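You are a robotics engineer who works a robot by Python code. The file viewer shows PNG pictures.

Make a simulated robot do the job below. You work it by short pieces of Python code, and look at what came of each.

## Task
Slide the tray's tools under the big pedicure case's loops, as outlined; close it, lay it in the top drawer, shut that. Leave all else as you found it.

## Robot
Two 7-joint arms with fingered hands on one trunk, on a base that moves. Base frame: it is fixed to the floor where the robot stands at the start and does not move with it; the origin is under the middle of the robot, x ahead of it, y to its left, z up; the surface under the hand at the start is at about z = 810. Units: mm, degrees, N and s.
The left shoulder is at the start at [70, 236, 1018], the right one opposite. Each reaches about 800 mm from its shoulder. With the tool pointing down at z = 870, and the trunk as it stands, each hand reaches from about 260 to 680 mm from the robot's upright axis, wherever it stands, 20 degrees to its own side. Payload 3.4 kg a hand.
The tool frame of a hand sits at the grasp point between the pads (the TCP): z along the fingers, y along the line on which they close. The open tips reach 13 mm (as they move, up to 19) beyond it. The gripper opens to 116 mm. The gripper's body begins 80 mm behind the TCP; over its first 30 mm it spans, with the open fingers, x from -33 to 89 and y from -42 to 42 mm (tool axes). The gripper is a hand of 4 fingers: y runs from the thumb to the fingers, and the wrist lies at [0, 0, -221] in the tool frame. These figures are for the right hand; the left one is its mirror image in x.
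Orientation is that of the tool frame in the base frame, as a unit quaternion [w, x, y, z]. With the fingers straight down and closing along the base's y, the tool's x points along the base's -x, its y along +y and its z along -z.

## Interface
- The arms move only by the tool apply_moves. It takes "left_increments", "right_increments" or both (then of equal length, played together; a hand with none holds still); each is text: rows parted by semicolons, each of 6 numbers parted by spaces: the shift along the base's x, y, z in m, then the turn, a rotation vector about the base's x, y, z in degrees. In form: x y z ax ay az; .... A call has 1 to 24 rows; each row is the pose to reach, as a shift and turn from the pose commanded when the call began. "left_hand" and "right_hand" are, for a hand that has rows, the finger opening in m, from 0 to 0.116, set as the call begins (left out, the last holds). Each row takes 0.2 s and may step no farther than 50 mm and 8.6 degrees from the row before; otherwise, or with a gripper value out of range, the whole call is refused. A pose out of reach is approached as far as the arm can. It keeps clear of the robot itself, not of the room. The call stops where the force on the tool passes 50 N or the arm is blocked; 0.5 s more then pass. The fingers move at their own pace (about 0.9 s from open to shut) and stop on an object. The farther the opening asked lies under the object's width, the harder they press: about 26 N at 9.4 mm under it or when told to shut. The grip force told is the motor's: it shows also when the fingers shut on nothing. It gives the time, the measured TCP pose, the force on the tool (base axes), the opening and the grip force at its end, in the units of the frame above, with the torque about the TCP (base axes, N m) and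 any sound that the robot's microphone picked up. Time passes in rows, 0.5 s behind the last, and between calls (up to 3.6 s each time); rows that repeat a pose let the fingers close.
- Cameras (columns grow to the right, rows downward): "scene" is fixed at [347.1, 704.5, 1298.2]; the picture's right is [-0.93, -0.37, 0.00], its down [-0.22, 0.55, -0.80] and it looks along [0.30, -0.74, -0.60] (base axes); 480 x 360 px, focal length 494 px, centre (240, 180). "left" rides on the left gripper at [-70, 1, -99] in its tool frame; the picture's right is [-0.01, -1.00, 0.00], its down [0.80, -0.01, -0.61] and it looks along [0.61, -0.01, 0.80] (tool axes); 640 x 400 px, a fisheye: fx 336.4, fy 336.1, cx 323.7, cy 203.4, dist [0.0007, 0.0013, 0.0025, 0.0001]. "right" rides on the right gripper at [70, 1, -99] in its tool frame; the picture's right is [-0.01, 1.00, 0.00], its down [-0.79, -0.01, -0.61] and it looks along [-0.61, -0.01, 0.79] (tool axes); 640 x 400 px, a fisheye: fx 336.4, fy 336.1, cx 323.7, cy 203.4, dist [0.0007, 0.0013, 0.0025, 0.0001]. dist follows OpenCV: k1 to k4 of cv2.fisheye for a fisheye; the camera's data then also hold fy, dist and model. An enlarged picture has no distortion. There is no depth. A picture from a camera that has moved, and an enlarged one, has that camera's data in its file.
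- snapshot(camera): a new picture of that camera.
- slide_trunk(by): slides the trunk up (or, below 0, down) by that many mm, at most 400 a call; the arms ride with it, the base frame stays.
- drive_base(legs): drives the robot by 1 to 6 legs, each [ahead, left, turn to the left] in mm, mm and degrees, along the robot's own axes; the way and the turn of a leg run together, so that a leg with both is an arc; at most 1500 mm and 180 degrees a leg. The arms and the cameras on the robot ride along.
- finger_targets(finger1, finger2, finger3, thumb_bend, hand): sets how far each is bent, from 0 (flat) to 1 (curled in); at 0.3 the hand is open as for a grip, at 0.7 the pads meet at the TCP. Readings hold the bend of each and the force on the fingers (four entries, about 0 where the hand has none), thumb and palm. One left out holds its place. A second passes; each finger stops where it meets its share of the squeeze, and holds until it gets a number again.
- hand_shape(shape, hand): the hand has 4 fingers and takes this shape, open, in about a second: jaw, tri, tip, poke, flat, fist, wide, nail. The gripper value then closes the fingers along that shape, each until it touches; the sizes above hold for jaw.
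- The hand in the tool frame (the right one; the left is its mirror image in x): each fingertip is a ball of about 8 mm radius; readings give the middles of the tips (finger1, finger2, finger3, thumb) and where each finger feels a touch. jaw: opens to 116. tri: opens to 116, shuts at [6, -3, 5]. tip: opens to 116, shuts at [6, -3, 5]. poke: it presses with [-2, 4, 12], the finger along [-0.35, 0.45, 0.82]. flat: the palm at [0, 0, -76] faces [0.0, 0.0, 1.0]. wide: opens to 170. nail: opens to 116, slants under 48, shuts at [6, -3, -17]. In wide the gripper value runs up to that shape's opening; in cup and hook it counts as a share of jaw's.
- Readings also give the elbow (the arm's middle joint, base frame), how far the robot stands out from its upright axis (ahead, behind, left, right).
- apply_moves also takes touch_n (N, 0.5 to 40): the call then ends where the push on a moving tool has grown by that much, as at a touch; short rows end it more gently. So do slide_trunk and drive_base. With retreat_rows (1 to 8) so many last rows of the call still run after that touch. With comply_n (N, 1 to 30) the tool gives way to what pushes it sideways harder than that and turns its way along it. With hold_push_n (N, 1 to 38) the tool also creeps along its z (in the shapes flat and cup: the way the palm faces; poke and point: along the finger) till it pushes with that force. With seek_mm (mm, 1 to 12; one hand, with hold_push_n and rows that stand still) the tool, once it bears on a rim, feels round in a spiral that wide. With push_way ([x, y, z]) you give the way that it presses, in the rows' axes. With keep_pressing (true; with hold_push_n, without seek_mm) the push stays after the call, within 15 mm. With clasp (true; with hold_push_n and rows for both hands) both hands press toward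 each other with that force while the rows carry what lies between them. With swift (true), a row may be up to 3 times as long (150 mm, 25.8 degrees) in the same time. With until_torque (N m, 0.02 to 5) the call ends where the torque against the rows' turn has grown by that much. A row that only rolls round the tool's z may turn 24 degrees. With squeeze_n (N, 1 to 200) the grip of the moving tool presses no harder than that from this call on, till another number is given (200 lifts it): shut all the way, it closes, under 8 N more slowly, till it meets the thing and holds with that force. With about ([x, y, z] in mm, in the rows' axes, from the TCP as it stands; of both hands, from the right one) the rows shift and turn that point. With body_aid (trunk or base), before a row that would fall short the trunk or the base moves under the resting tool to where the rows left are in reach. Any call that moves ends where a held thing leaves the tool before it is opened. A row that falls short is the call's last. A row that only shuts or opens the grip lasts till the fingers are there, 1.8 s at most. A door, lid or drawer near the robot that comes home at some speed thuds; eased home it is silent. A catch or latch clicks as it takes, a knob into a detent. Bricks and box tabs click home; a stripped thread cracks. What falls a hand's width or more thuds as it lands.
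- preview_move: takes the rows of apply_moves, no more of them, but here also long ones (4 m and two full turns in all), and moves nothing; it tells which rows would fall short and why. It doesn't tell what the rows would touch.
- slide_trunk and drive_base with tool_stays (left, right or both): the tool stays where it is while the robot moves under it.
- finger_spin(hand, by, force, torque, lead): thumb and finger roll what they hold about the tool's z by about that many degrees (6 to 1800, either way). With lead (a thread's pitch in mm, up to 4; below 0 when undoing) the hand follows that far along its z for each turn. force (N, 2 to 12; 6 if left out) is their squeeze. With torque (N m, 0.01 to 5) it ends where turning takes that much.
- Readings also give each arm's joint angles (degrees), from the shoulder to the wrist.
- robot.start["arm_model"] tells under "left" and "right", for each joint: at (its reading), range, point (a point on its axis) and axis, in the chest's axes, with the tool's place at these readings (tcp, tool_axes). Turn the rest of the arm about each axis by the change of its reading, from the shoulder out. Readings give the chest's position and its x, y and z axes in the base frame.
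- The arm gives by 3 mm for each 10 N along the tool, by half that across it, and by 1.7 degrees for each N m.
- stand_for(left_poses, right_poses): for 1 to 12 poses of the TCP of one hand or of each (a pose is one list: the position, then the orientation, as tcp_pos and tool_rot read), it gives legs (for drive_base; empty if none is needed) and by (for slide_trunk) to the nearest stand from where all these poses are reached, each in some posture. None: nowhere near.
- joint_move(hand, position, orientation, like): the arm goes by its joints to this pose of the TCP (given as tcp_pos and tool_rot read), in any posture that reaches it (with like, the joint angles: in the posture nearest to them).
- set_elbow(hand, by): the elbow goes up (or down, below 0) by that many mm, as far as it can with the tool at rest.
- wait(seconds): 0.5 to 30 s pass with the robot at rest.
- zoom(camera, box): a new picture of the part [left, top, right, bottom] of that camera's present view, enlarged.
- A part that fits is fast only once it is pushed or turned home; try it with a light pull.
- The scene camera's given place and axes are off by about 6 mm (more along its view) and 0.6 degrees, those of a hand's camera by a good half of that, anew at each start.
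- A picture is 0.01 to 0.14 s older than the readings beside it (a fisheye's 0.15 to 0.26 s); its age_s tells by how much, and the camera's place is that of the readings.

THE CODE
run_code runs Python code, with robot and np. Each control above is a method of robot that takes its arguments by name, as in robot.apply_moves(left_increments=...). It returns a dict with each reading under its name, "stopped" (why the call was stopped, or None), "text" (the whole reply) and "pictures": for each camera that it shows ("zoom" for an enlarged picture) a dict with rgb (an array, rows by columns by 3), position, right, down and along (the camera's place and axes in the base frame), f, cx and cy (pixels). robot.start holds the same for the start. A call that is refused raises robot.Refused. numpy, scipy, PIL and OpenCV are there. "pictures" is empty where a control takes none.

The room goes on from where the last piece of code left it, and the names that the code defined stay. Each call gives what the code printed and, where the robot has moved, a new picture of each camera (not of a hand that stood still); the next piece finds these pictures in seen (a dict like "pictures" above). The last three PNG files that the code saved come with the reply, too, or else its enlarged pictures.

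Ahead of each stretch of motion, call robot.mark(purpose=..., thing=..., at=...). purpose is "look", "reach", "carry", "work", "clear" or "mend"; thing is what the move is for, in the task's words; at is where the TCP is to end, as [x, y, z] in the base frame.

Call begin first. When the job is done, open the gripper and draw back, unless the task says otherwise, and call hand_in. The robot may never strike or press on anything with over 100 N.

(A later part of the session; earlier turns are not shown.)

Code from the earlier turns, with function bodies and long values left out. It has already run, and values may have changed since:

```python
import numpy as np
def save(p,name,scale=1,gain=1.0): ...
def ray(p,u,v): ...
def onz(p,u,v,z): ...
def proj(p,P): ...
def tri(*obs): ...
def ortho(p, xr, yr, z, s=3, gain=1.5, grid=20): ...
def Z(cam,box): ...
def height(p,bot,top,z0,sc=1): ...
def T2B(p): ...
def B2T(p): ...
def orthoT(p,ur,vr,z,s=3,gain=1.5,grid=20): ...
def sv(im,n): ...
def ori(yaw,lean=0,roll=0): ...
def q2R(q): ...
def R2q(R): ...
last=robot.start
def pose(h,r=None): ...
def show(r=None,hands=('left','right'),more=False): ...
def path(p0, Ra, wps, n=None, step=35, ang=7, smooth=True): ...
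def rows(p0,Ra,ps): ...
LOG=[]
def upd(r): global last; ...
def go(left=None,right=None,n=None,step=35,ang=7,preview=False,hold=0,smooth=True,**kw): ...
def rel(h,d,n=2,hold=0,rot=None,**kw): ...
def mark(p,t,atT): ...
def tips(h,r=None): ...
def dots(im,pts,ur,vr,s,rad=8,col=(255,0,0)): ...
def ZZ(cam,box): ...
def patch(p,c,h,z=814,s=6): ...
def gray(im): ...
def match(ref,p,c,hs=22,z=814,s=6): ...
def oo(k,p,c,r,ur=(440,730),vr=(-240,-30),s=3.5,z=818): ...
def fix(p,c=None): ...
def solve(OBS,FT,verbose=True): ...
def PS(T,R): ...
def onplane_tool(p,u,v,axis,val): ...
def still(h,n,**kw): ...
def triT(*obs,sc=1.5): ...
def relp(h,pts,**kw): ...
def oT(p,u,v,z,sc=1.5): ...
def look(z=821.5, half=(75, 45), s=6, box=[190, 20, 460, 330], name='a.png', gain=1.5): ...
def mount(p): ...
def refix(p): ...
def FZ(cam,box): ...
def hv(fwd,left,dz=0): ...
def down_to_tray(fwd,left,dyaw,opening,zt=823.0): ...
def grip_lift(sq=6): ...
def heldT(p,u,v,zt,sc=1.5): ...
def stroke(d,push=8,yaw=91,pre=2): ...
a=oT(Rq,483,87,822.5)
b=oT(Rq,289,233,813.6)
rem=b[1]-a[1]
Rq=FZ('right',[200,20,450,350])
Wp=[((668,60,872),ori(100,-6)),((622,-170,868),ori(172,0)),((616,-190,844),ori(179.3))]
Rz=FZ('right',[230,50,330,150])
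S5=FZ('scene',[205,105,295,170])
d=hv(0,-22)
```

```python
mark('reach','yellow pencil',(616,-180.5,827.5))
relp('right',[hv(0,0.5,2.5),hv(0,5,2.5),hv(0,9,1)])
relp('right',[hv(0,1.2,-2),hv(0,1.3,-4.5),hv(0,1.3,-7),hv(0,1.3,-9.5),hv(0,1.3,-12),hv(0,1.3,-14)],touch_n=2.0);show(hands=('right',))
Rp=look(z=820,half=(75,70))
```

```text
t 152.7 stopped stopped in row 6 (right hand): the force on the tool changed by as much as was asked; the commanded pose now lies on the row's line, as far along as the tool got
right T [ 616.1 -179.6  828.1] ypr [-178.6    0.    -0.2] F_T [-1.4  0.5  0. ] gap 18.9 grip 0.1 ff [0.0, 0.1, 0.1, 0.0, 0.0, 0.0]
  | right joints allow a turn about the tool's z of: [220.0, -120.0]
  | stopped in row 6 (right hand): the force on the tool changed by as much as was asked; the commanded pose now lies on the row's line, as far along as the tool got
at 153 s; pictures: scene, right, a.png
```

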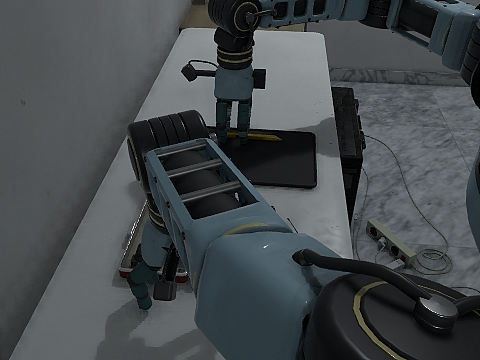

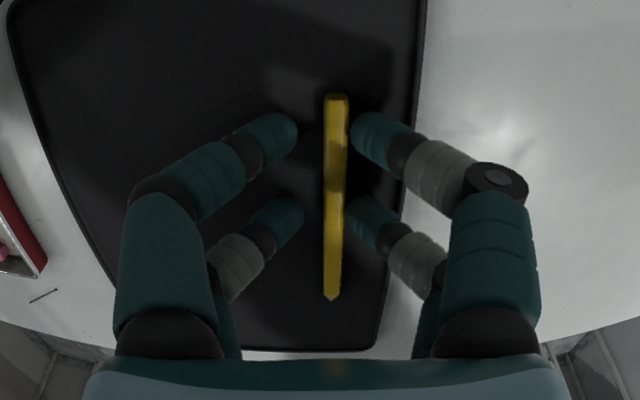

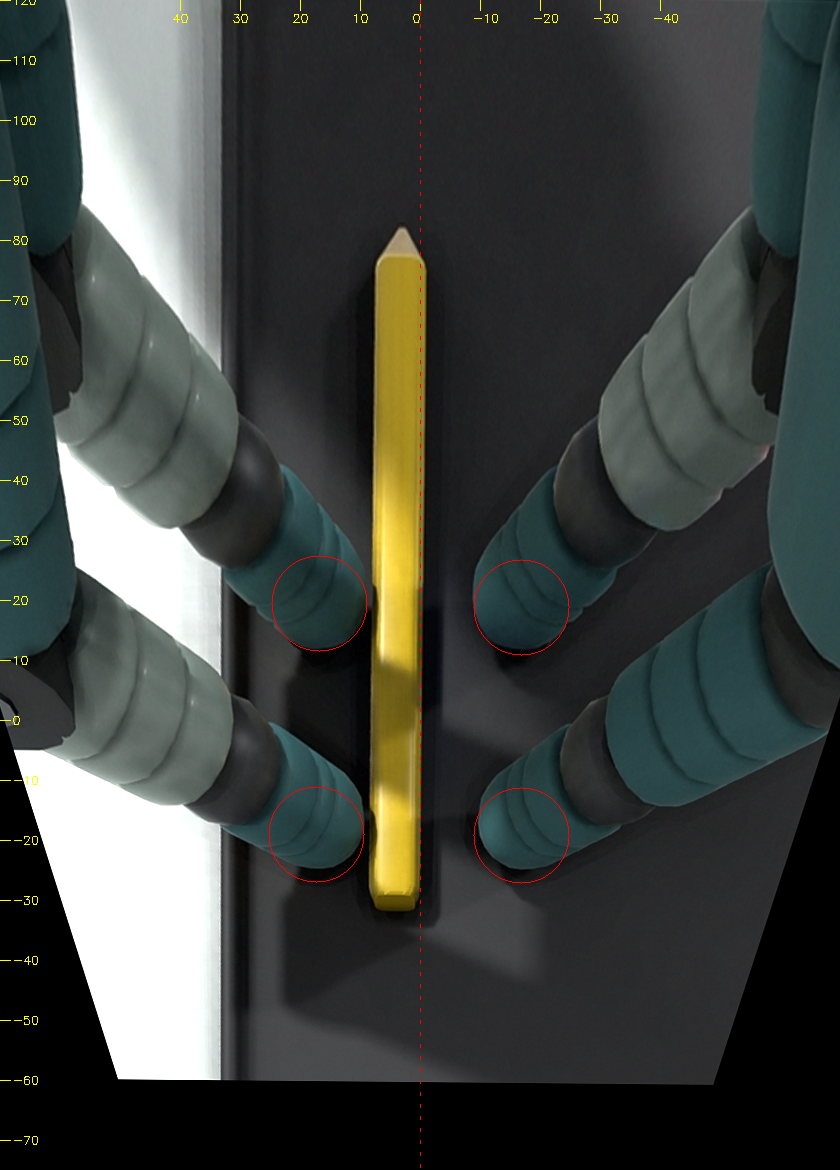

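```python
mark('carry','yellow pencil',(702.7,55,850))
still('right',3,right_hand=0.0,squeeze_n=5,hold_push_n=4);show(hands=('right',),more=True)
Ra_=FZ('right',[240,70,410,320]);save(Ra_,'b.png',1.2,1.5)
rel('right',(0,0,12),n=2);show(hands=('right',),more=True)
Rq=FZ('right',[240,70,410,320]);save(Rq,'a.png',1.2,1.5)
```

```text
t 154.7 stopped None
right T [ 616.  -179.5  827.7] ypr [-178.8    0.1   -0.2] F_T [ 0.3 -0.8  4.3] gap 5.1 grip 5.0 ff [4.4, 4.8, 4.8, 0.0, 4.4, 0.0]
   tips [[18.4, 10.9, 4.3], [-18.4, 10.5, 3.6], [-19.4, -8.4, 3.7], [18.6, -8.1, 4.2]] j [91.8, 64.8, -87.8, 104.1, -88.3, 93.1, -51.9] elbow [ 358. -353. 1032.] tq [0.02, 0.01, -0.01]
  | right joints allow a turn about the tool's z of: [220.0, -120.0]
t 155.7 stopped stopped in row 2 (right hand): the held thing left the tool; the commanded pose is now the measured one
right T [ 616.4 -180.2  836.2] ypr [-178.6    0.    -0.2] F_T [-0.4 -0.2 -0.1] gap 0.2 grip 2.9 ff [0.0, 0.0, 0.1, 0.0, 0.1, 0.0]
   tips [[19.3, 8.1, 4.7], [-18.7, 6.2, 5.1], [-18.9, -6.3, 5.3], [18.9, -4.9, 5.4]] j [92.5, 64.6, -87.1, 103.9, -87.7, 94.4, -51.9] elbow [ 361. -352. 1035.] tq [-0.01, 0.02, -0.03]
  | right joints allow a turn about the tool's z of: [220.0, -120.0]
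  | stopped in row 2 (right hand): the held thing left the tool; the commanded pose is now the measured one
at 156 s; pictures: scene, right, b.png, a.png
```

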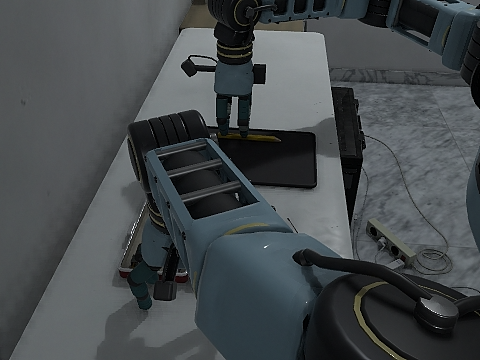

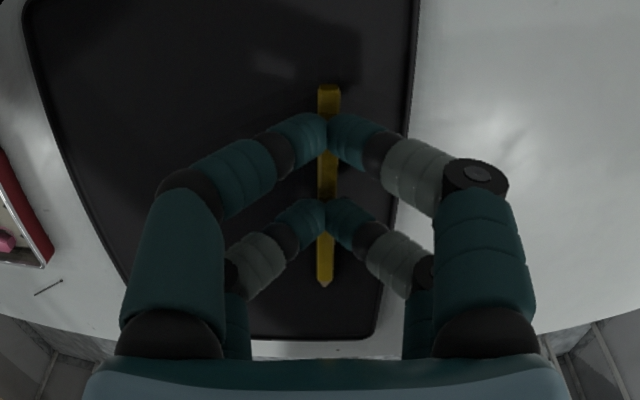

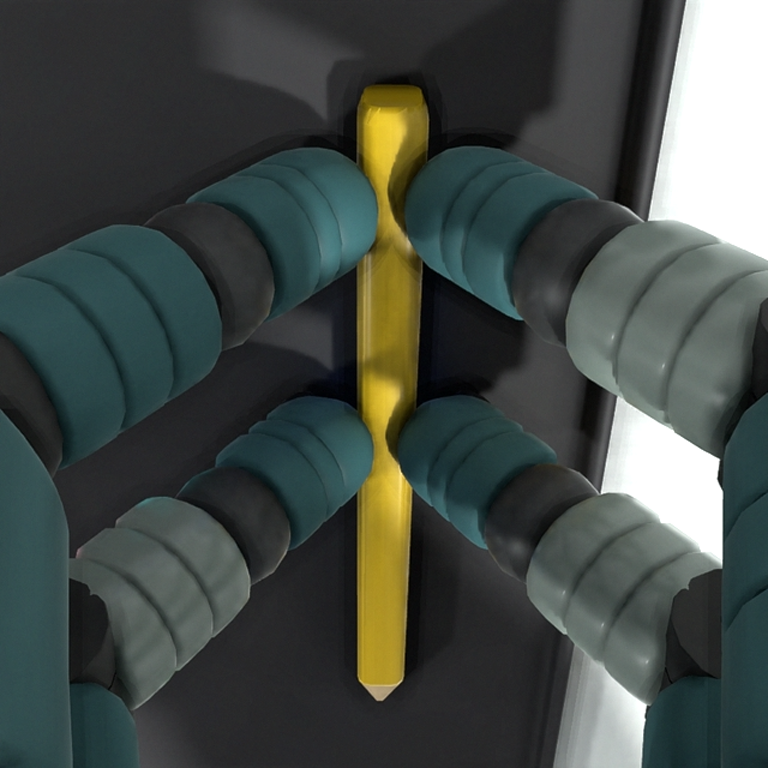

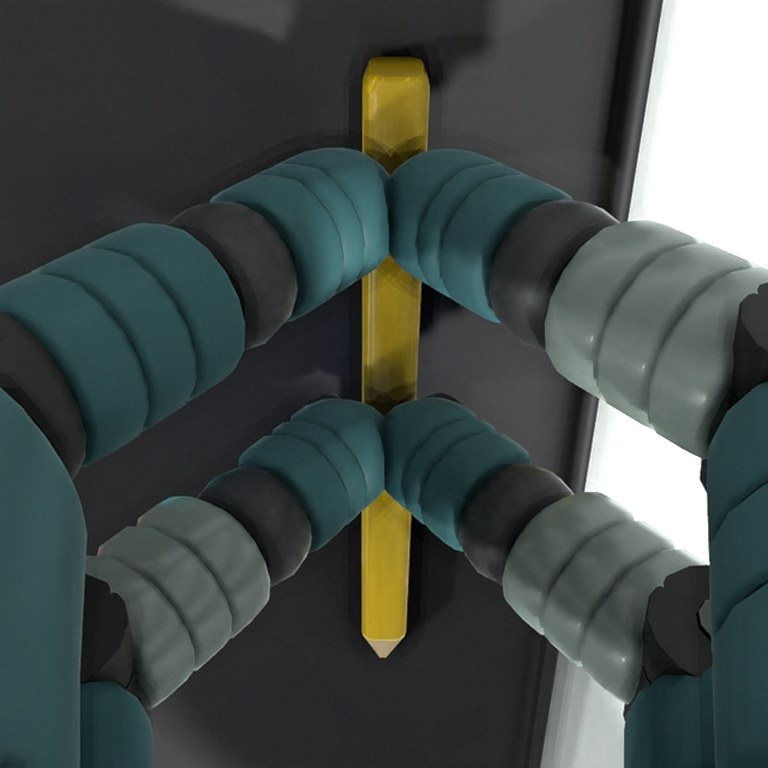

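```python
mark('mend','yellow pencil',(616,-180,806))
rel('right',(0,0,11),n=1);show(hands=('right',))
assert last['stopped'] is None and last['right_tcp_pos'][2]>844
upd(robot.hand_shape(shape='nail',hand='right'))
relp('right',[(0,0,0),(0,0,-2),(0,0,-6),(0,0,-12),(0,0,-18),(0,0,-24)],right_hand=0.019,squeeze_n=20);show(hands=('right',),more=True)
Rp=look(z=820,half=(75,70),box=[170,40,480,360])
```

```text
t 156.4 stopped None
right T [ 615.4 -179.9  847.4] ypr [-178.6    0.1   -0.2] F_T [-0.2 -0.  -1.1] gap 0.2 grip 5.0 ff [0.0, 0.0, 0.1, 0.1, 0.1, 0.1]
  | right joints allow a turn about the tool's z of: [220.0, -120.0]
t 160.6 stopped None
right T [ 615.4 -180.5  821.9] ypr [-178.6    0.    -0.2] F_T [0.1 0.9 0.4] gap 18.5 grip 0.0 ff [0.0, 0.1, 0.0, 0.0, 0.1, 0.0]
   tips [[17.9, 16.6, -16.0], [-19.9, 17.3, -17.2], [-19.2, -17.9, -16.8], [19.0, -17.2, -17.5]] j [90.8, 64.7, -87.4, 104.0, -88.8, 92.8, -51.9] elbow [ 361. -351. 1029.] tq [0.02, -0.02, 0.03]
  | right joints allow a turn about the tool's z of: [220.0, -120.0]
at 161 s; pictures: scene, right, a.png
```

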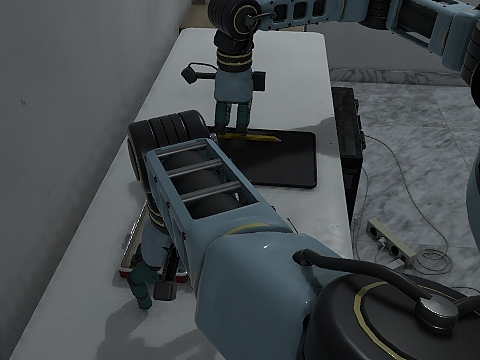

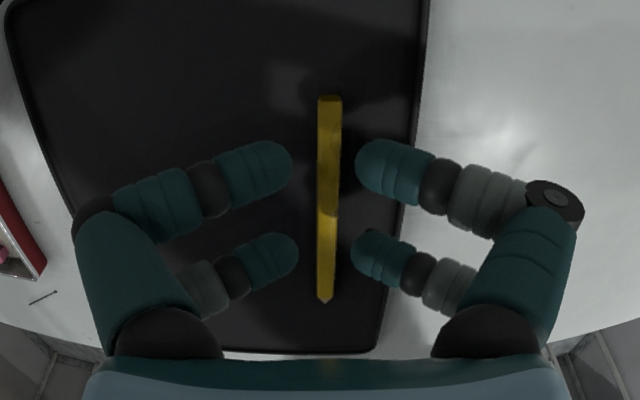

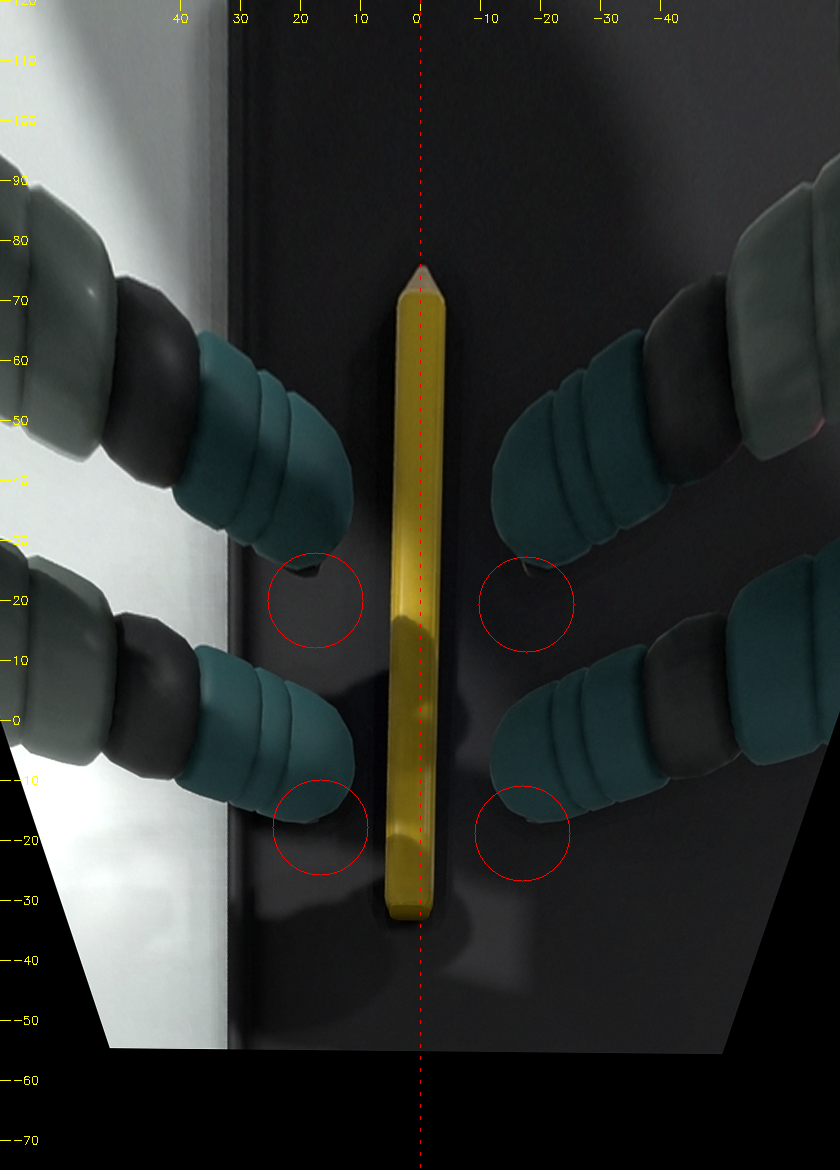

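```python
down_to_tray(0,1.0,-1.1,0.019,zt=801);show(hands=('right',));print(tips('right'))
mark('carry','yellow pencil',(702.7,55,828))
still('right',3,right_hand=0.0,squeeze_n=5,hold_push_n=3);show(hands=('right',),more=True)
Ra_=FZ('right',[240,90,410,340]);save(Ra_,'b.png',1.2,1.5)
rel('right',(0,0,16),n=2);show(hands=('right',),more=True)
Rq=FZ('right',[240,90,410,340]);save(Rq,'a.png',1.2,1.5)
```

```text
t 162.9 stopped stopped in row 8 (right hand): the force on the tool changed by as much as was asked; the commanded pose now lies on the row's line, as far along as the tool got
right T [ 616.  -181.2  805.3] ypr [-179.6   -0.1   -0.2] F_T [-0.9 -0.1  0.4] gap 19.1 grip 0.1 ff [0.0, 0.2, 0.0, 0.0, 0.0, 0.0]
  | right joints allow a turn about the tool's z of: [220.0, -120.0]
  | stopped in row 8 (right hand): the force on the tool changed by as much as was asked; the commanded pose now lies on the row's line, as far along as the tool got
[[ 635.31 -198.82  821.1 ]
 [ 596.21 -198.72  822.46]
 [ 596.64 -163.51  822.2 ]
 [ 634.85 -163.92  822.84]]
t 165.4 stopped None
right T [ 615.5 -182.1  805.4] ypr [-179.7   -0.1   -0.4] F_T [-0.6 -0.8  2.2] gap 4.8 grip 5.4 ff [3.9, 3.9, 3.5, 0.0, 3.6, 0.0]
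   tips [[19.1, 10.1, -18.5], [-18.7, 10.6, -18.5], [-18.6, -10.5, -18.2], [19.3, -9.1, -19.0]] j [88.8, 64.9, -88.1, 104.0, -90.1, 90.6, -51.3] elbow [ 357. -349. 1025.] tq [0.0, -0.01, 0.0]
  | right joints allow a turn about the tool's z of: [220.0, -120.0]
t 166.5 stopped stopped in row 2 (right hand): the held thing left the tool; the commanded pose is now the measured one
right T [ 614.5 -182.5  817.6] ypr [-179.7   -0.1   -0.4] F_T [ 1.1 -0.1  0.6] gap 0.0 grip 4.8 ff [0.0, 0.0, 0.1, 0.0, 0.0, 0.0]
   tips [[19.6, 7.1, -16.7], [-19.4, 6.2, -16.9], [-18.8, -6.4, -17.2], [19.1, -5.3, -16.2]] j [89.8, 65.0, -87.1, 104.0, -89.3, 92.3, -51.4] elbow [ 363. -355. 1028.] tq [0.01, 0.02, -0.04]
  | right joints allow a turn about the tool's z of: [220.0, -120.0]
  | stopped in row 2 (right hand): the held thing left the tool; the commanded pose is now the measured one
at 167 s; pictures: scene, right, b.png, a.png
```

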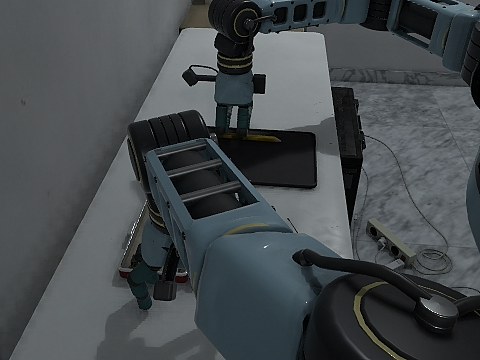

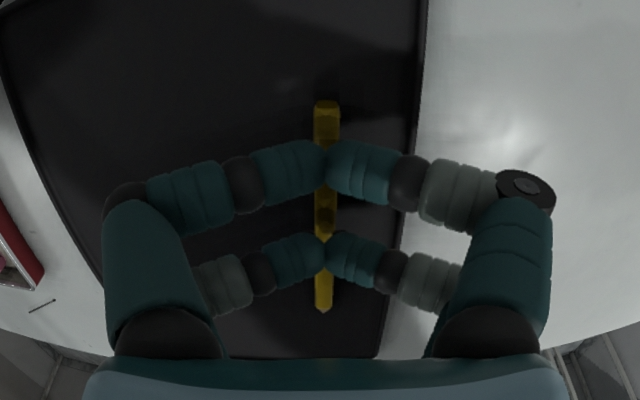

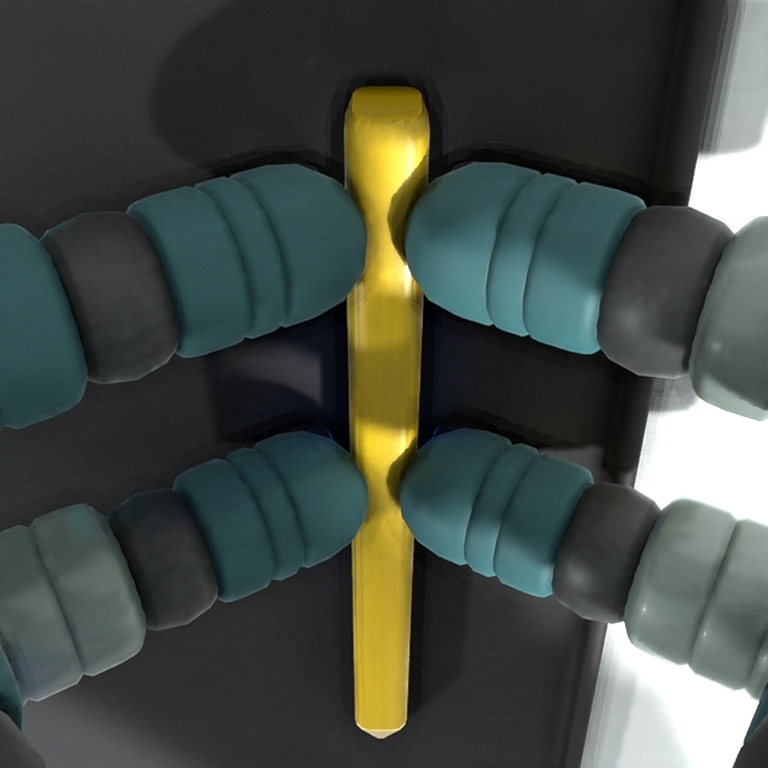

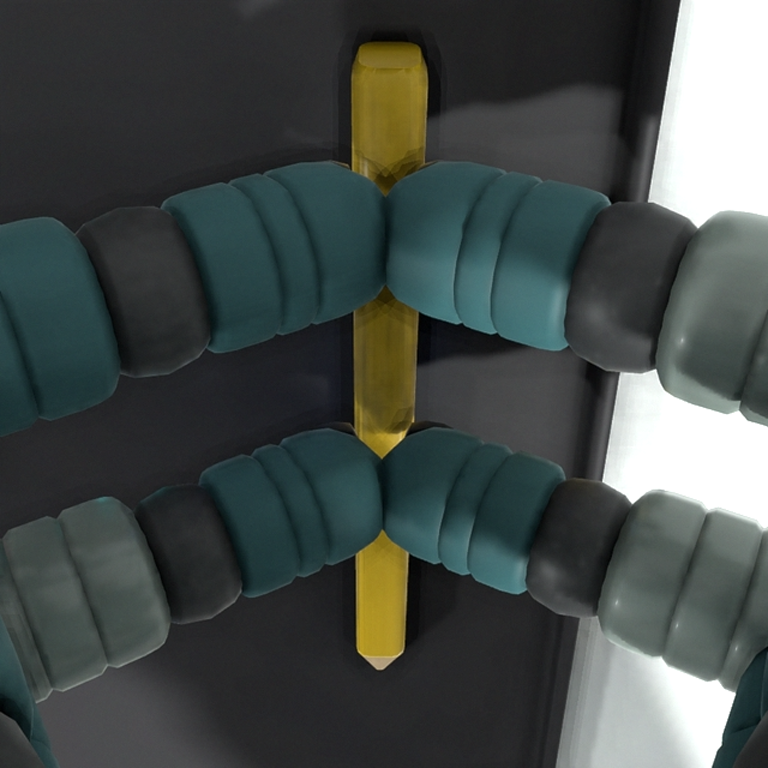

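```python
ks=set()
for r in LOG: ks|=set(r.keys())
print([k for k in ks if not k.startswith('left')])
for i,r in enumerate(LOG):
    k=[x for x in r if 'touch' in x and x.startswith('right')]
    if k: print(i,r['t'],r['right_shape'],r['right_finger_gap'],r['right_grip_force'],r['right_finger forces'][:5],round(r['right_tcp_pos'][2],1),[r[x] for x in k],'tips',r['right_fingertips'][:2])
```

```text
['right_touch', 'stopped in row 10 (right hand)', 'chest axes', 'chest position', 'stands out', 'stopped in row 7 (left hand)', 'stopped in row 8 (right hand)', 'stopped', 'text', 'stopped in row 6 (right hand)', 'stopped in row 1 (right hand)', 'stopped in row 2 (right hand)', 'right_finger_gap', 'right_shape', 'right_fingertips', 'right_wrist_torque', 'right_force', 'right_grip_force', 'pictures', 'right_tool_rot', 'stopped in row 7 (right hand)', 'stopped in row 5 (right hand)', 'trunk travel left (down, up)', 'right_finger forces', 'right_mean force', "right joints allow a turn about the tool's z of", 'stopped in row 9 (right hand)', 'right_joint angles', 'right_bend', 't', 'right_tcp_pos', 'stopped in row 4 (right hand)', 'right_elbow', 'robot x, y, heading']
10 22.2 tip 6.7 9.3 [9.2, 8.8, 8.9, 0.0, 9.2] 829.0 [[[19.0, 5.2, 5.1], [-19.3, 5.3, 5.6], [-19.2, -5.7, 4.9], [19.2, -4.7, 5.2]]] tips [[18.5, 11.0, 4.7], [-18.4, 9.8, 3.7]]
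11 23.1 tip 6.7 10.0 [9.0, 8.0, 8.0, 0.0, 8.7] 841.9 [[[18.7, 4.5, 5.9], [-18.6, 4.4, 5.9], [-19.0, -5.5, 5.9], [18.7, -4.8, 4.4]]] tips [[18.5, 11.0, 4.7], [-18.4, 9.8, 3.7]]
12 27.0 tip 5.2 10.0 [8.1, 7.5, 7.6, 0.0, 8.3] 847.5 [[[19.6, 4.7, 5.7], [-18.9, 4.6, 6.3], [-18.3, -5.3, 5.6], [19.7, -4.9, 5.4]]] tips [[19.4, 10.1, 4.5], [-18.4, 9.8, 3.7]]
13 28.5 tip 5.0 10.4 [8.1, 7.1, 7.4, 0.1, 8.3] 835.0 [[[19.5, 5.2, 6.1], [-18.6, 5.3, 5.7], [-19.2, -5.3, 6.2], [18.6, -4.6, 6.0]]] tips [[19.4, 10.1, 4.5], [-18.4, 9.8, 3.7]]
15 32.9 tip 0.0 7.8 [0.0, 5.9, 5.8, 0.0, 0.1] 834.5 [[None, [-18.8, 2.5, 7.1], [-18.3, -1.6, 6.4], None]] tips [[19.6, 6.5, 4.2], [-19.5, 5.7, 3.3]]
20 41.4 tip 8.2 6.3 [6.4, 5.7, 5.4, 0.0, 7.5] 828.1 [[[18.2, 8.4, 6.0], [-18.4, 6.7, 6.1], [-17.9, -6.5, 5.7], [18.4, -6.9, 6.6]]] tips [[18.8, 14.2, 5.3], [-19.0, 12.9, 4.4]]
21 42.3 tip 8.2 6.5 [6.1, 5.6, 5.3, 0.0, 6.3] 843.2 [[[18.7, 7.3, 6.4], [-18.0, 6.6, 6.4], [-19.1, -5.8, 5.9], [19.4, -6.9, 6.0]]] tips [[18.8, 14.2, 5.3], [-19.0, 12.9, 4.4]]
22 45.3 tip 8.2 6.1 [5.8, 5.3, 5.2, 0.0, 5.9] 858.5 [[[18.9, 7.7, 7.1], [-18.6, 6.9, 6.1], [-18.7, -6.5, 5.9], [19.8, -7.1, 7.1]]] tips [[18.8, 14.2, 5.3], [-18.8, 11.8, 3.3]]
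23 47.1 tip 8.2 5.6 [5.8, 5.3, 5.1, 0.0, 5.8] 845.3 [[[18.8, 8.1, 7.0], [-18.1, 6.6, 6.1], [-18.6, -5.9, 6.0], [18.8, -7.1, 6.1]]] tips [[18.8, 14.2, 5.3], [-18.8, 11.8, 3.3]]
24 48.0 tip 8.2 5.9 [6.1, 4.8, 4.9, 0.1, 6.1] 845.9 [[[18.7, 8.1, 7.0], [-17.6, 7.0, 5.6], [-18.4, -6.3, 5.9], [18.5, -7.5, 6.8]]] tips [[18.8, 14.2, 5.3], [-18.8, 11.8, 3.3]]
28 54.1 tip 0.0 6.4 [0.0, 17.6, 0.1, 0.0, 0.0] 841.6 [[None, [-21.1, 2.8, 9.3], None, None]] tips [[18.9, 6.1, 5.0], [-18.9, 5.0, 2.3]]
31 61.0 tip 22.6 0.0 [0.0, 0.8, 0.0, 0.0, 0.1] 829.1 [[None, [-18.5, 19.5, 14.6], None, None]] tips [[19.7, 19.1, 4.9], [-18.6, 18.0, 5.4]]
32 63.1 tip 14.3 5.9 [4.8, 4.8, 4.9, 0.0, 5.2] 829.0 [[[19.9, 7.6, 6.1], [-17.1, 6.8, 6.1], [-19.6, -8.5, 6.1], [19.1, -9.8, 6.9]]] tips [[18.5, 13.1, 4.4], [-18.9, 13.0, 4.3]]
41 76.9 nail 13.3 4.3 [3.4, 3.5, 3.9, 0.0, 4.0] 805.4 [[[19.2, 7.9, -15.8], [-18.9, 7.8, -15.8], [-18.6, -7.7, -16.2], [19.4, -7.7, -16.0]]] tips [[19.0, 13.9, -17.9], [-20.0, 14.2, -17.2]]
42 77.9 nail 13.3 4.9 [3.1, 3.1, 3.1, 0.1, 3.0] 819.3 [[[18.8, 8.1, -16.4], [-19.8, 7.7, -16.6], [-18.8, -8.1, -16.7], [18.2, -7.6, -15.3]]] tips [[19.0, 13.9, -17.9], [-20.0, 14.2, -17.2]]
46 84.1 tip 81.6 0.1 [0.1, 16.1, 17.3, 0.0, 0.0] 843.1 [[None, [-23.8, 31.5, 15.0], [-22.3, -35.8, 10.7], None]] tips [[19.1, 59.5, 5.6], [-19.0, 28.1, 8.3]]
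50 93.9 tip 0.0 9.9 [0.0, 0.0, 17.5, 0.0, 0.1] 837.6 [[None, None, [-20.9, -1.2, 6.7], None]] tips [[19.3, 8.4, 4.4], [-18.9, 8.0, 3.3]]
58 106.5 tip 18.6 0.0 [2.5, 0.2, 0.1, 0.0, 0.2] 828.4 [[[18.6, 18.8, 14.2], None, None, None]] tips [[18.2, 17.0, 5.0], [-18.8, 17.5, 4.1]]
59 108.0 tip 8.4 5.8 [5.0, 5.8, 5.6, 0.0, 4.9] 828.5 [[[18.8, 5.3, 4.9], [-18.9, 6.2, 5.3], [-18.9, -4.6, 5.1], [18.7, -5.9, 5.0]]] tips [[19.2, 11.3, 3.7], [-19.4, 10.9, 4.1]]
60 108.8 tip 8.4 6.2 [5.1, 5.3, 5.3, 0.1, 4.9] 843.6 [[[18.3, 5.1, 4.9], [-19.3, 5.8, 5.7], [-19.1, -4.9, 5.7], [19.4, -6.4, 4.8]]] tips [[19.2, 11.3, 3.7], [-19.4, 10.9, 4.1]]
61 111.5 tip 8.4 5.3 [4.8, 4.9, 4.8, 0.0, 4.7] 850.0 [[[19.2, 5.0, 6.3], [-18.6, 5.4, 6.6], [-18.9, -4.2, 6.8], [18.6, -5.1, 6.3]]] tips [[19.2, 11.3, 3.7], [-19.4, 10.9, 4.1]]
62 113.1 tip 8.3 6.1 [4.8, 5.1, 5.0, 0.0, 4.8] 847.9 [[[19.1, 5.3, 4.8], [-19.0, 4.9, 6.0], [-19.0, -5.7, 5.6], [18.6, -5.9, 6.2]]] tips [[19.2, 11.3, 3.7], [-19.4, 10.9, 4.1]]
63 113.8 tip 7.5 6.0 [4.3, 5.8, 4.9, 0.1, 4.8] 848.1 [[[18.9, 4.6, 6.4], [-18.4, 4.9, 6.2], [-18.8, -5.8, 7.4], [19.0, -5.3, 6.3]]] tips [[19.2, 11.3, 3.7], [-19.4, 10.9, 4.1]]
71 128.6 tip 7.5 6.2 [5.8, 5.0, 4.9, 0.1, 6.5] 828.9 [[[19.2, 7.0, 6.0], [-19.1, 7.2, 5.1], [-18.7, -4.4, 4.6], [18.9, -5.7, 5.9]]] tips [[19.6, 11.8, 5.3], [-18.9, 13.1, 3.5]]
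72 129.6 tip 7.5 6.1 [5.4, 4.6, 4.6, 0.0, 5.5] 841.9 [[[19.4, 6.6, 6.3], [-18.6, 6.9, 5.7], [-18.7, -4.9, 6.1], [19.4, -5.6, 6.3]]] tips [[19.6, 11.8, 5.3], [-18.9, 13.1, 3.5]]
73 132.9 tip 7.7 6.5 [5.1, 4.3, 4.4, 0.0, 5.1] 844.0 [[[18.9, 7.1, 6.2], [-19.9, 6.6, 6.5], [-18.4, -4.8, 6.5], [18.8, -5.0, 5.9]]] tips [[19.6, 11.8, 5.3], [-18.9, 13.1, 3.5]]
74 134.5 tip 7.7 6.4 [5.1, 4.2, 4.4, 0.1, 5.1] 840.9 [[[19.3, 7.5, 6.7], [-19.8, 7.7, 4.9], [-19.1, -5.6, 5.7], [19.4, -5.0, 5.4]]] tips [[19.6, 11.8, 5.3], [-18.9, 13.1, 3.5]]
75 135.3 tip 7.7 6.0 [5.0, 4.3, 4.3, 0.1, 5.1] 839.3 [[[19.1, 6.9, 5.8], [-18.5, 7.4, 5.6], [-19.5, -5.5, 5.3], [18.4, -5.5, 6.3]]] tips [[19.6, 11.8, 5.3], [-18.9, 13.1, 3.5]]
82 148.3 tip 17.6 0.0 [0.5, 0.6, 0.1, 0.1, 0.1] 835.1 [[[18.5, 16.2, 12.5], [-18.7, 15.7, 13.1], None, None]] tips [[18.5, 17.4, 5.4], [-19.4, 16.7, 4.4]]
83 150.0 tip 18.0 0.0 [0.5, 0.1, 0.0, 0.1, 0.1] 835.5 [[[21.5, 18.2, 12.8], None, None, None]] tips [[18.5, 17.4, 5.4], [-19.4, 16.7, 4.4]]
86 154.7 tip 5.1 5.0 [4.4, 4.8, 4.8, 0.0, 4.4] 827.7 [[[18.7, 6.2, 7.1], [-17.5, 4.4, 6.1], [-19.0, -4.4, 6.6], [17.4, -3.7, 6.8]]] tips [[18.4, 10.9, 4.3], [-18.4, 10.5, 3.6]]
92 165.4 nail 4.8 5.4 [3.9, 3.9, 3.5, 0.0, 3.6] 805.4 [[[19.9, 5.2, -16.1], [-17.8, 3.7, -16.3], [-19.2, -4.0, -15.7], [18.5, -3.8, -16.2]]] tips [[19.1, 10.1, -18.5], [-18.7, 10.6, -18.5]]
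at 167 s; pictures: none, as the robot has not moved
```

```python
def tch():
    t=last.get('right_touch');f=np.array(last['right_fingertips'])
    if t: print('   touch-tip',[None if a is None else (np.array(a)-b).round(1).tolist() for a,b in zip(t,f)],'ball z',tips('right')[:,2].round(1))
mark('mend','yellow pencil',(615,-182,805))
relp('right',[(0,0,0),(0,0,-2),(0,0,-5),(0,0,-8),(0,0,-10.5),(0,0,-13),(0,0,-15.5),(0,0,-18)],right_hand=0.015,touch_n=2.0);show(hands=('right',));print(tips('right')[:,2])
still('right',3,right_hand=0.0,squeeze_n=2,hold_push_n=3);show(hands=('right',));tch()
still('right',4,hold_push_n=12);show(hands=('right',));tch()
Ra_=FZ('right',[240,90,410,340]);save(Ra_,'b.png',1.2,1.5)
```

```text
t 169.2 stopped stopped in row 8 (right hand): the force on the tool changed by as much as was asked; the commanded pose now lies on the row's line, as far along as the tool got
right T [ 615.6 -181.7  805.2] ypr [-179.6   -0.1   -0.4] F_T [-0.  -0.5  0.1] gap 15.4 grip 0.0 ff [0.0, 0.0, 0.0, 0.0, 0.1, 0.1]
  | right joints allow a turn about the tool's z of: [220.0, -120.0]
  | stopped in row 8 (right hand): the force on the tool changed by as much as was asked; the commanded pose now lies on the row's line, as far along as the tool got
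[823.18 822.92 822.52 823.07]
t 171.6 stopped None
right T [ 616.  -181.4  804.7] ypr [-179.6    0.1   -0.5] F_T [2.  0.6 3.8] gap 5.7 grip 1.8 ff [2.2, 2.0, 1.7, 0.1, 2.8, 0.0]
  | right joints allow a turn about the tool's z of: [220.0, -120.0]
   touch-tip [[-1.5, -6.6, 3.1], [1.2, -5.5, 3.3], [-0.1, 5.0, 3.0], [-1.0, 5.8, 3.4]] ball z [822.7 823.  822.8 822.7]
t 172.6 stopped None
right T [ 615.  -181.6  804.6] ypr [-179.6    0.2   -0.4] F_T [ 1.1  0.7 10. ] gap 6.8 grip 2.4 ff [3.9, 4.1, 3.1, 0.1, 5.3, 0.0]
  | right joints allow a turn about the tool's z of: [220.0, -120.0]
   touch-tip [[-1.6, -5.5, 4.6], [0.8, -4.7, 5.1], [0.5, 5.2, 5.5], [-0.7, 4.4, 5.6]] ball z [822.7 822.9 822.6 822.8]
at 173 s; pictures: scene, right, b.png
```

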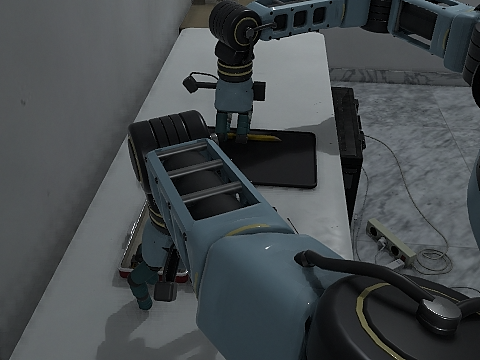

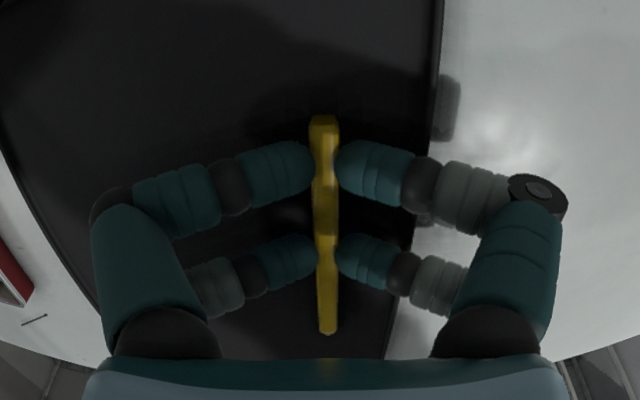

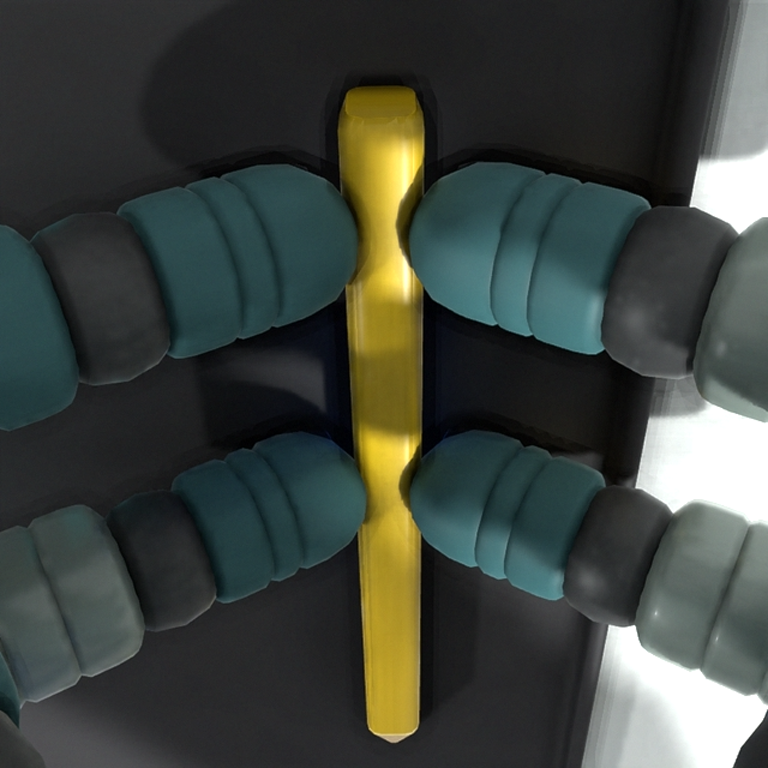

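```python
mark('carry','yellow pencil',(702.7,53,828))
rel('right',(0,0,14),n=2);show(hands=('right',));tch()
Rq=FZ('right',[240,90,410,340]);save(Rq,'a.png',1.2,1.5)
```

```text
t 173.4 stopped None
right T [ 614.9 -181.8  812.6] ypr [-179.7   -0.1   -0.5] F_T [0.1 0.2 0.5] gap 5.7 grip 2.4 ff [1.1, 1.1, 0.9, 0.0, 1.2, 0.1]
  | right joints allow a turn about the tool's z of: [220.0, -120.0]
   touch-tip [[-0.6, -6.6, 3.2], [0.2, -5.6, 2.3], [-0.5, 5.4, 3.0], [-0.2, 7.0, 2.2]] ball z [830.6 830.9 830.7 829.7]
at 173 s; pictures: scene, right, a.png
```

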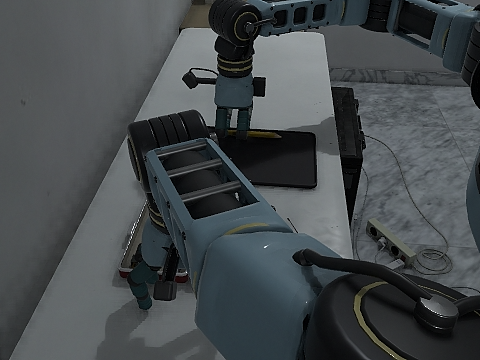

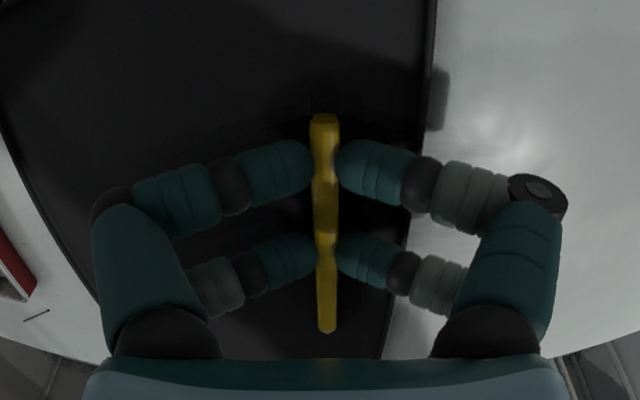

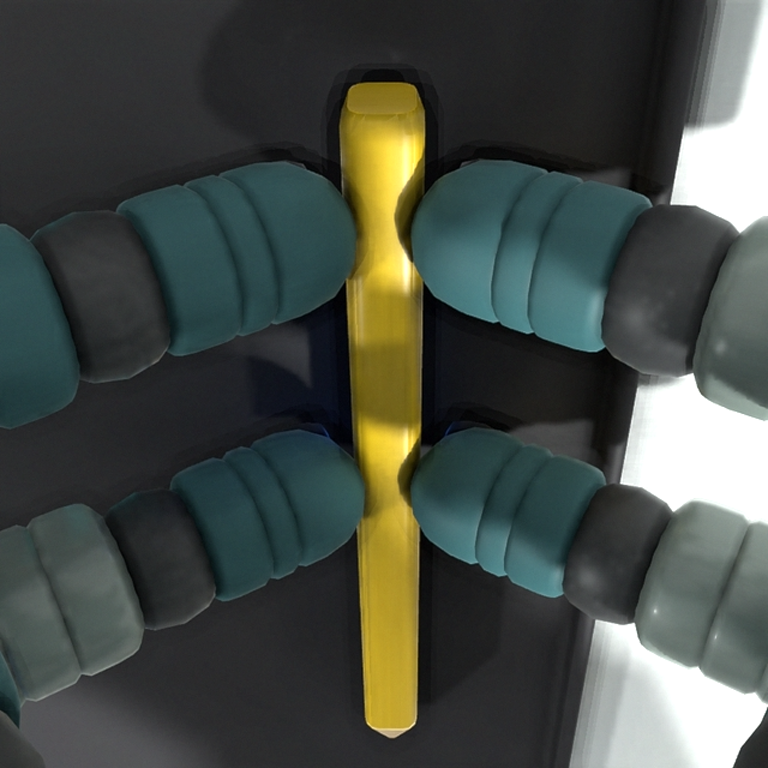

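```python
R_a=Rq
upd(robot.wait(seconds=1.0));show(hands=('right',));tch()
Rq=FZ('right',[240,90,410,340]);save(Rq,'a.png',1.2,1.5)
def ext(p):
    im=p['rgb'].astype(float);m=(im[...,0]>1.6*im[...,2]+15)&(im[...,0]>60);ys,xs=np.nonzero(m[:,280:370]);return ys.min(),ys.max(),m[90,280:370].sum(),m[540,280:370].sum()
print(ext(R_a),ext(Rq))
```

```text
t 174.4 stopped None
right T [ 615.3 -182.2  812.6] ypr [-179.7   -0.1   -0.5] F_T [ 1.   0.9 -0.7] gap 5.7 grip 2.2 ff [1.1, 1.1, 0.9, 0.0, 1.2, 0.0]
   touch-tip [[-1.6, -7.3, 3.3], [0.5, -6.6, 2.1], [0.2, 4.8, 2.1], [-0.5, 6.3, 1.5]] ball z [830.6 830.9 830.7 829.7]
(np.int64(69), np.int64(607), np.int64(64), np.int64(46)) (np.int64(68), np.int64(606), np.int64(66), np.int64(46))
at 174 s; pictures: scene, a.png
```

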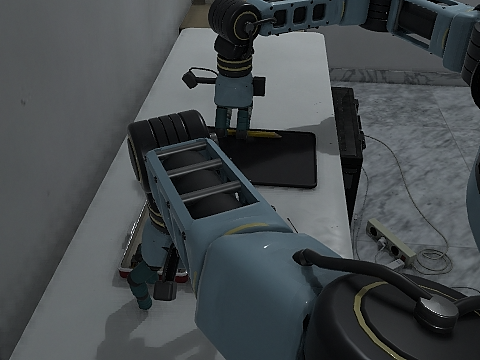

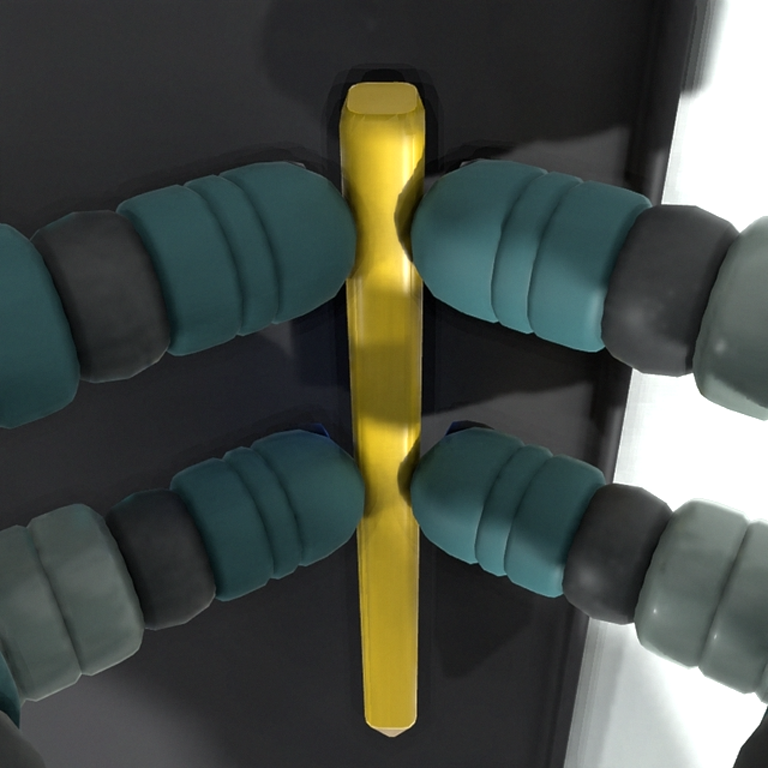

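```python
a=onplane_tool(Rq,383/1.2,113/1.2,2,-17);b=onplane_tool(Rq,391/1.2,728/1.2,2,-17);dy=np.degrees(np.arctan2(b[1]-a[1],a[0]-b[0]));print(a,b,dy)
yw=91-dy
Wp=[((617,-176,834),ori(176,0)),((640,-110,843),ori(142,-4)),((693,25,846),ori(yw+3,-11)),((702,49,841),ori(yw,-12)),((702.7,52,828),ori(yw,-12))]
go(right=Wp,step=25,ang=6,preview=True)
go(right=Wp,step=25,ang=6);show(hands=('right',));tch()
Rq=FZ('right',[200,60,450,370]);save(Rq,'a.png',1.5,1.5)
Rz=FZ('right',[285,290,365,365]);save(Rz,'b.png',1.2,2.2)
```

```text
[ 31.22  -0.1  -17.  ] [-72.66   0.5  -17.  ] 0.3328530747551691
18 every row is in reach
right fingertips at the last pose, as now bent (base frame): [[661.0, 209.0, 850.0], [651.0, 245.0, 842.0], [671.0, 251.0, 842.0], [682.0, 215.0, 849.0]]
t 177.3 stopped stopped in row 13 (right hand): the held thing left the tool; the commanded pose is now the measured one
right T [658.9 -59.1 845.3] ypr [124.4   6.5   1. ] F_T [-0.7 -0.4 -0.5] gap 0.0 grip 2.2 ff [0.1, 0.1, 0.0, 0.0, 0.0, 0.0]
  | right joints allow a turn about the tool's z of: [150.0, -190.0]
  | stopped in row 13 (right hand): the held thing left the tool; the commanded pose is now the measured one
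at 177 s; pictures: scene, right, a.png, b.png
```

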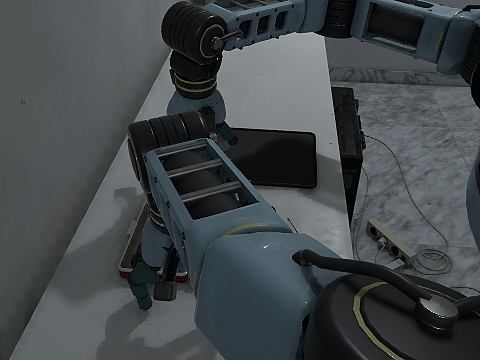

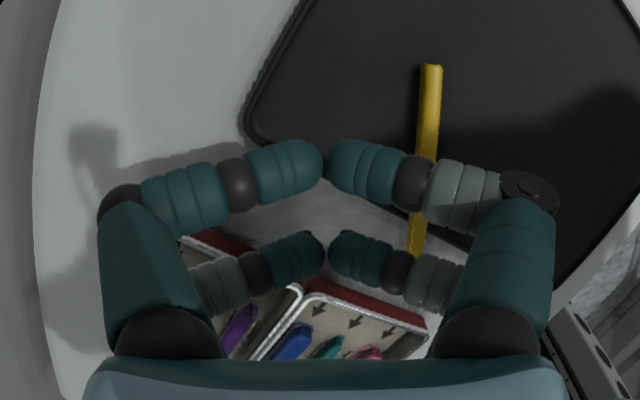

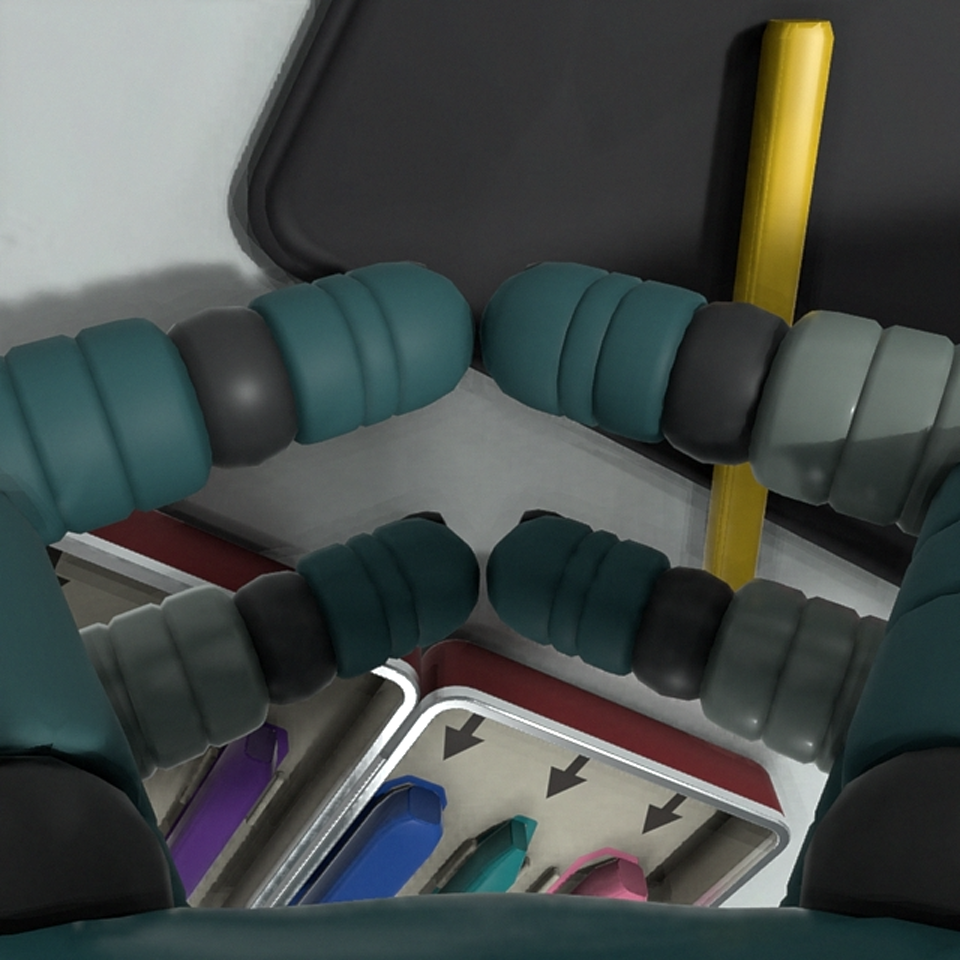

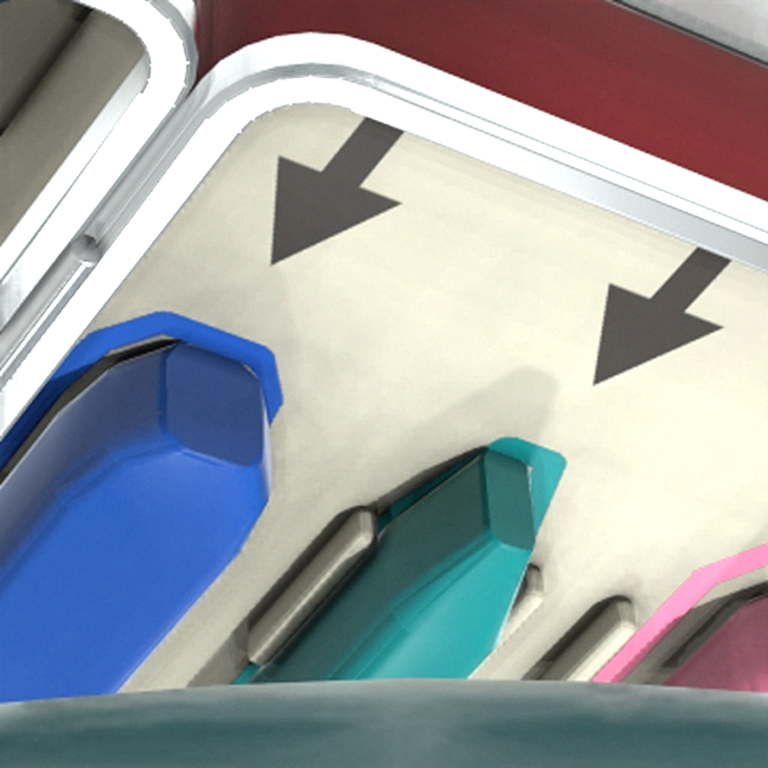

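```python
Rq=FZ('right',[330,30,530,330]);save(Rq,'a.png',1.5,1.6)
sv(orthoT(Rq,(540,700),(-130,30),822,s=5),'b.png')
L_=FZ('left',[200,330,400,400]);save(L_,'c.png',1.5,1.8)
```

```text
at 177 s; pictures: a.png, b.png, c.png
```

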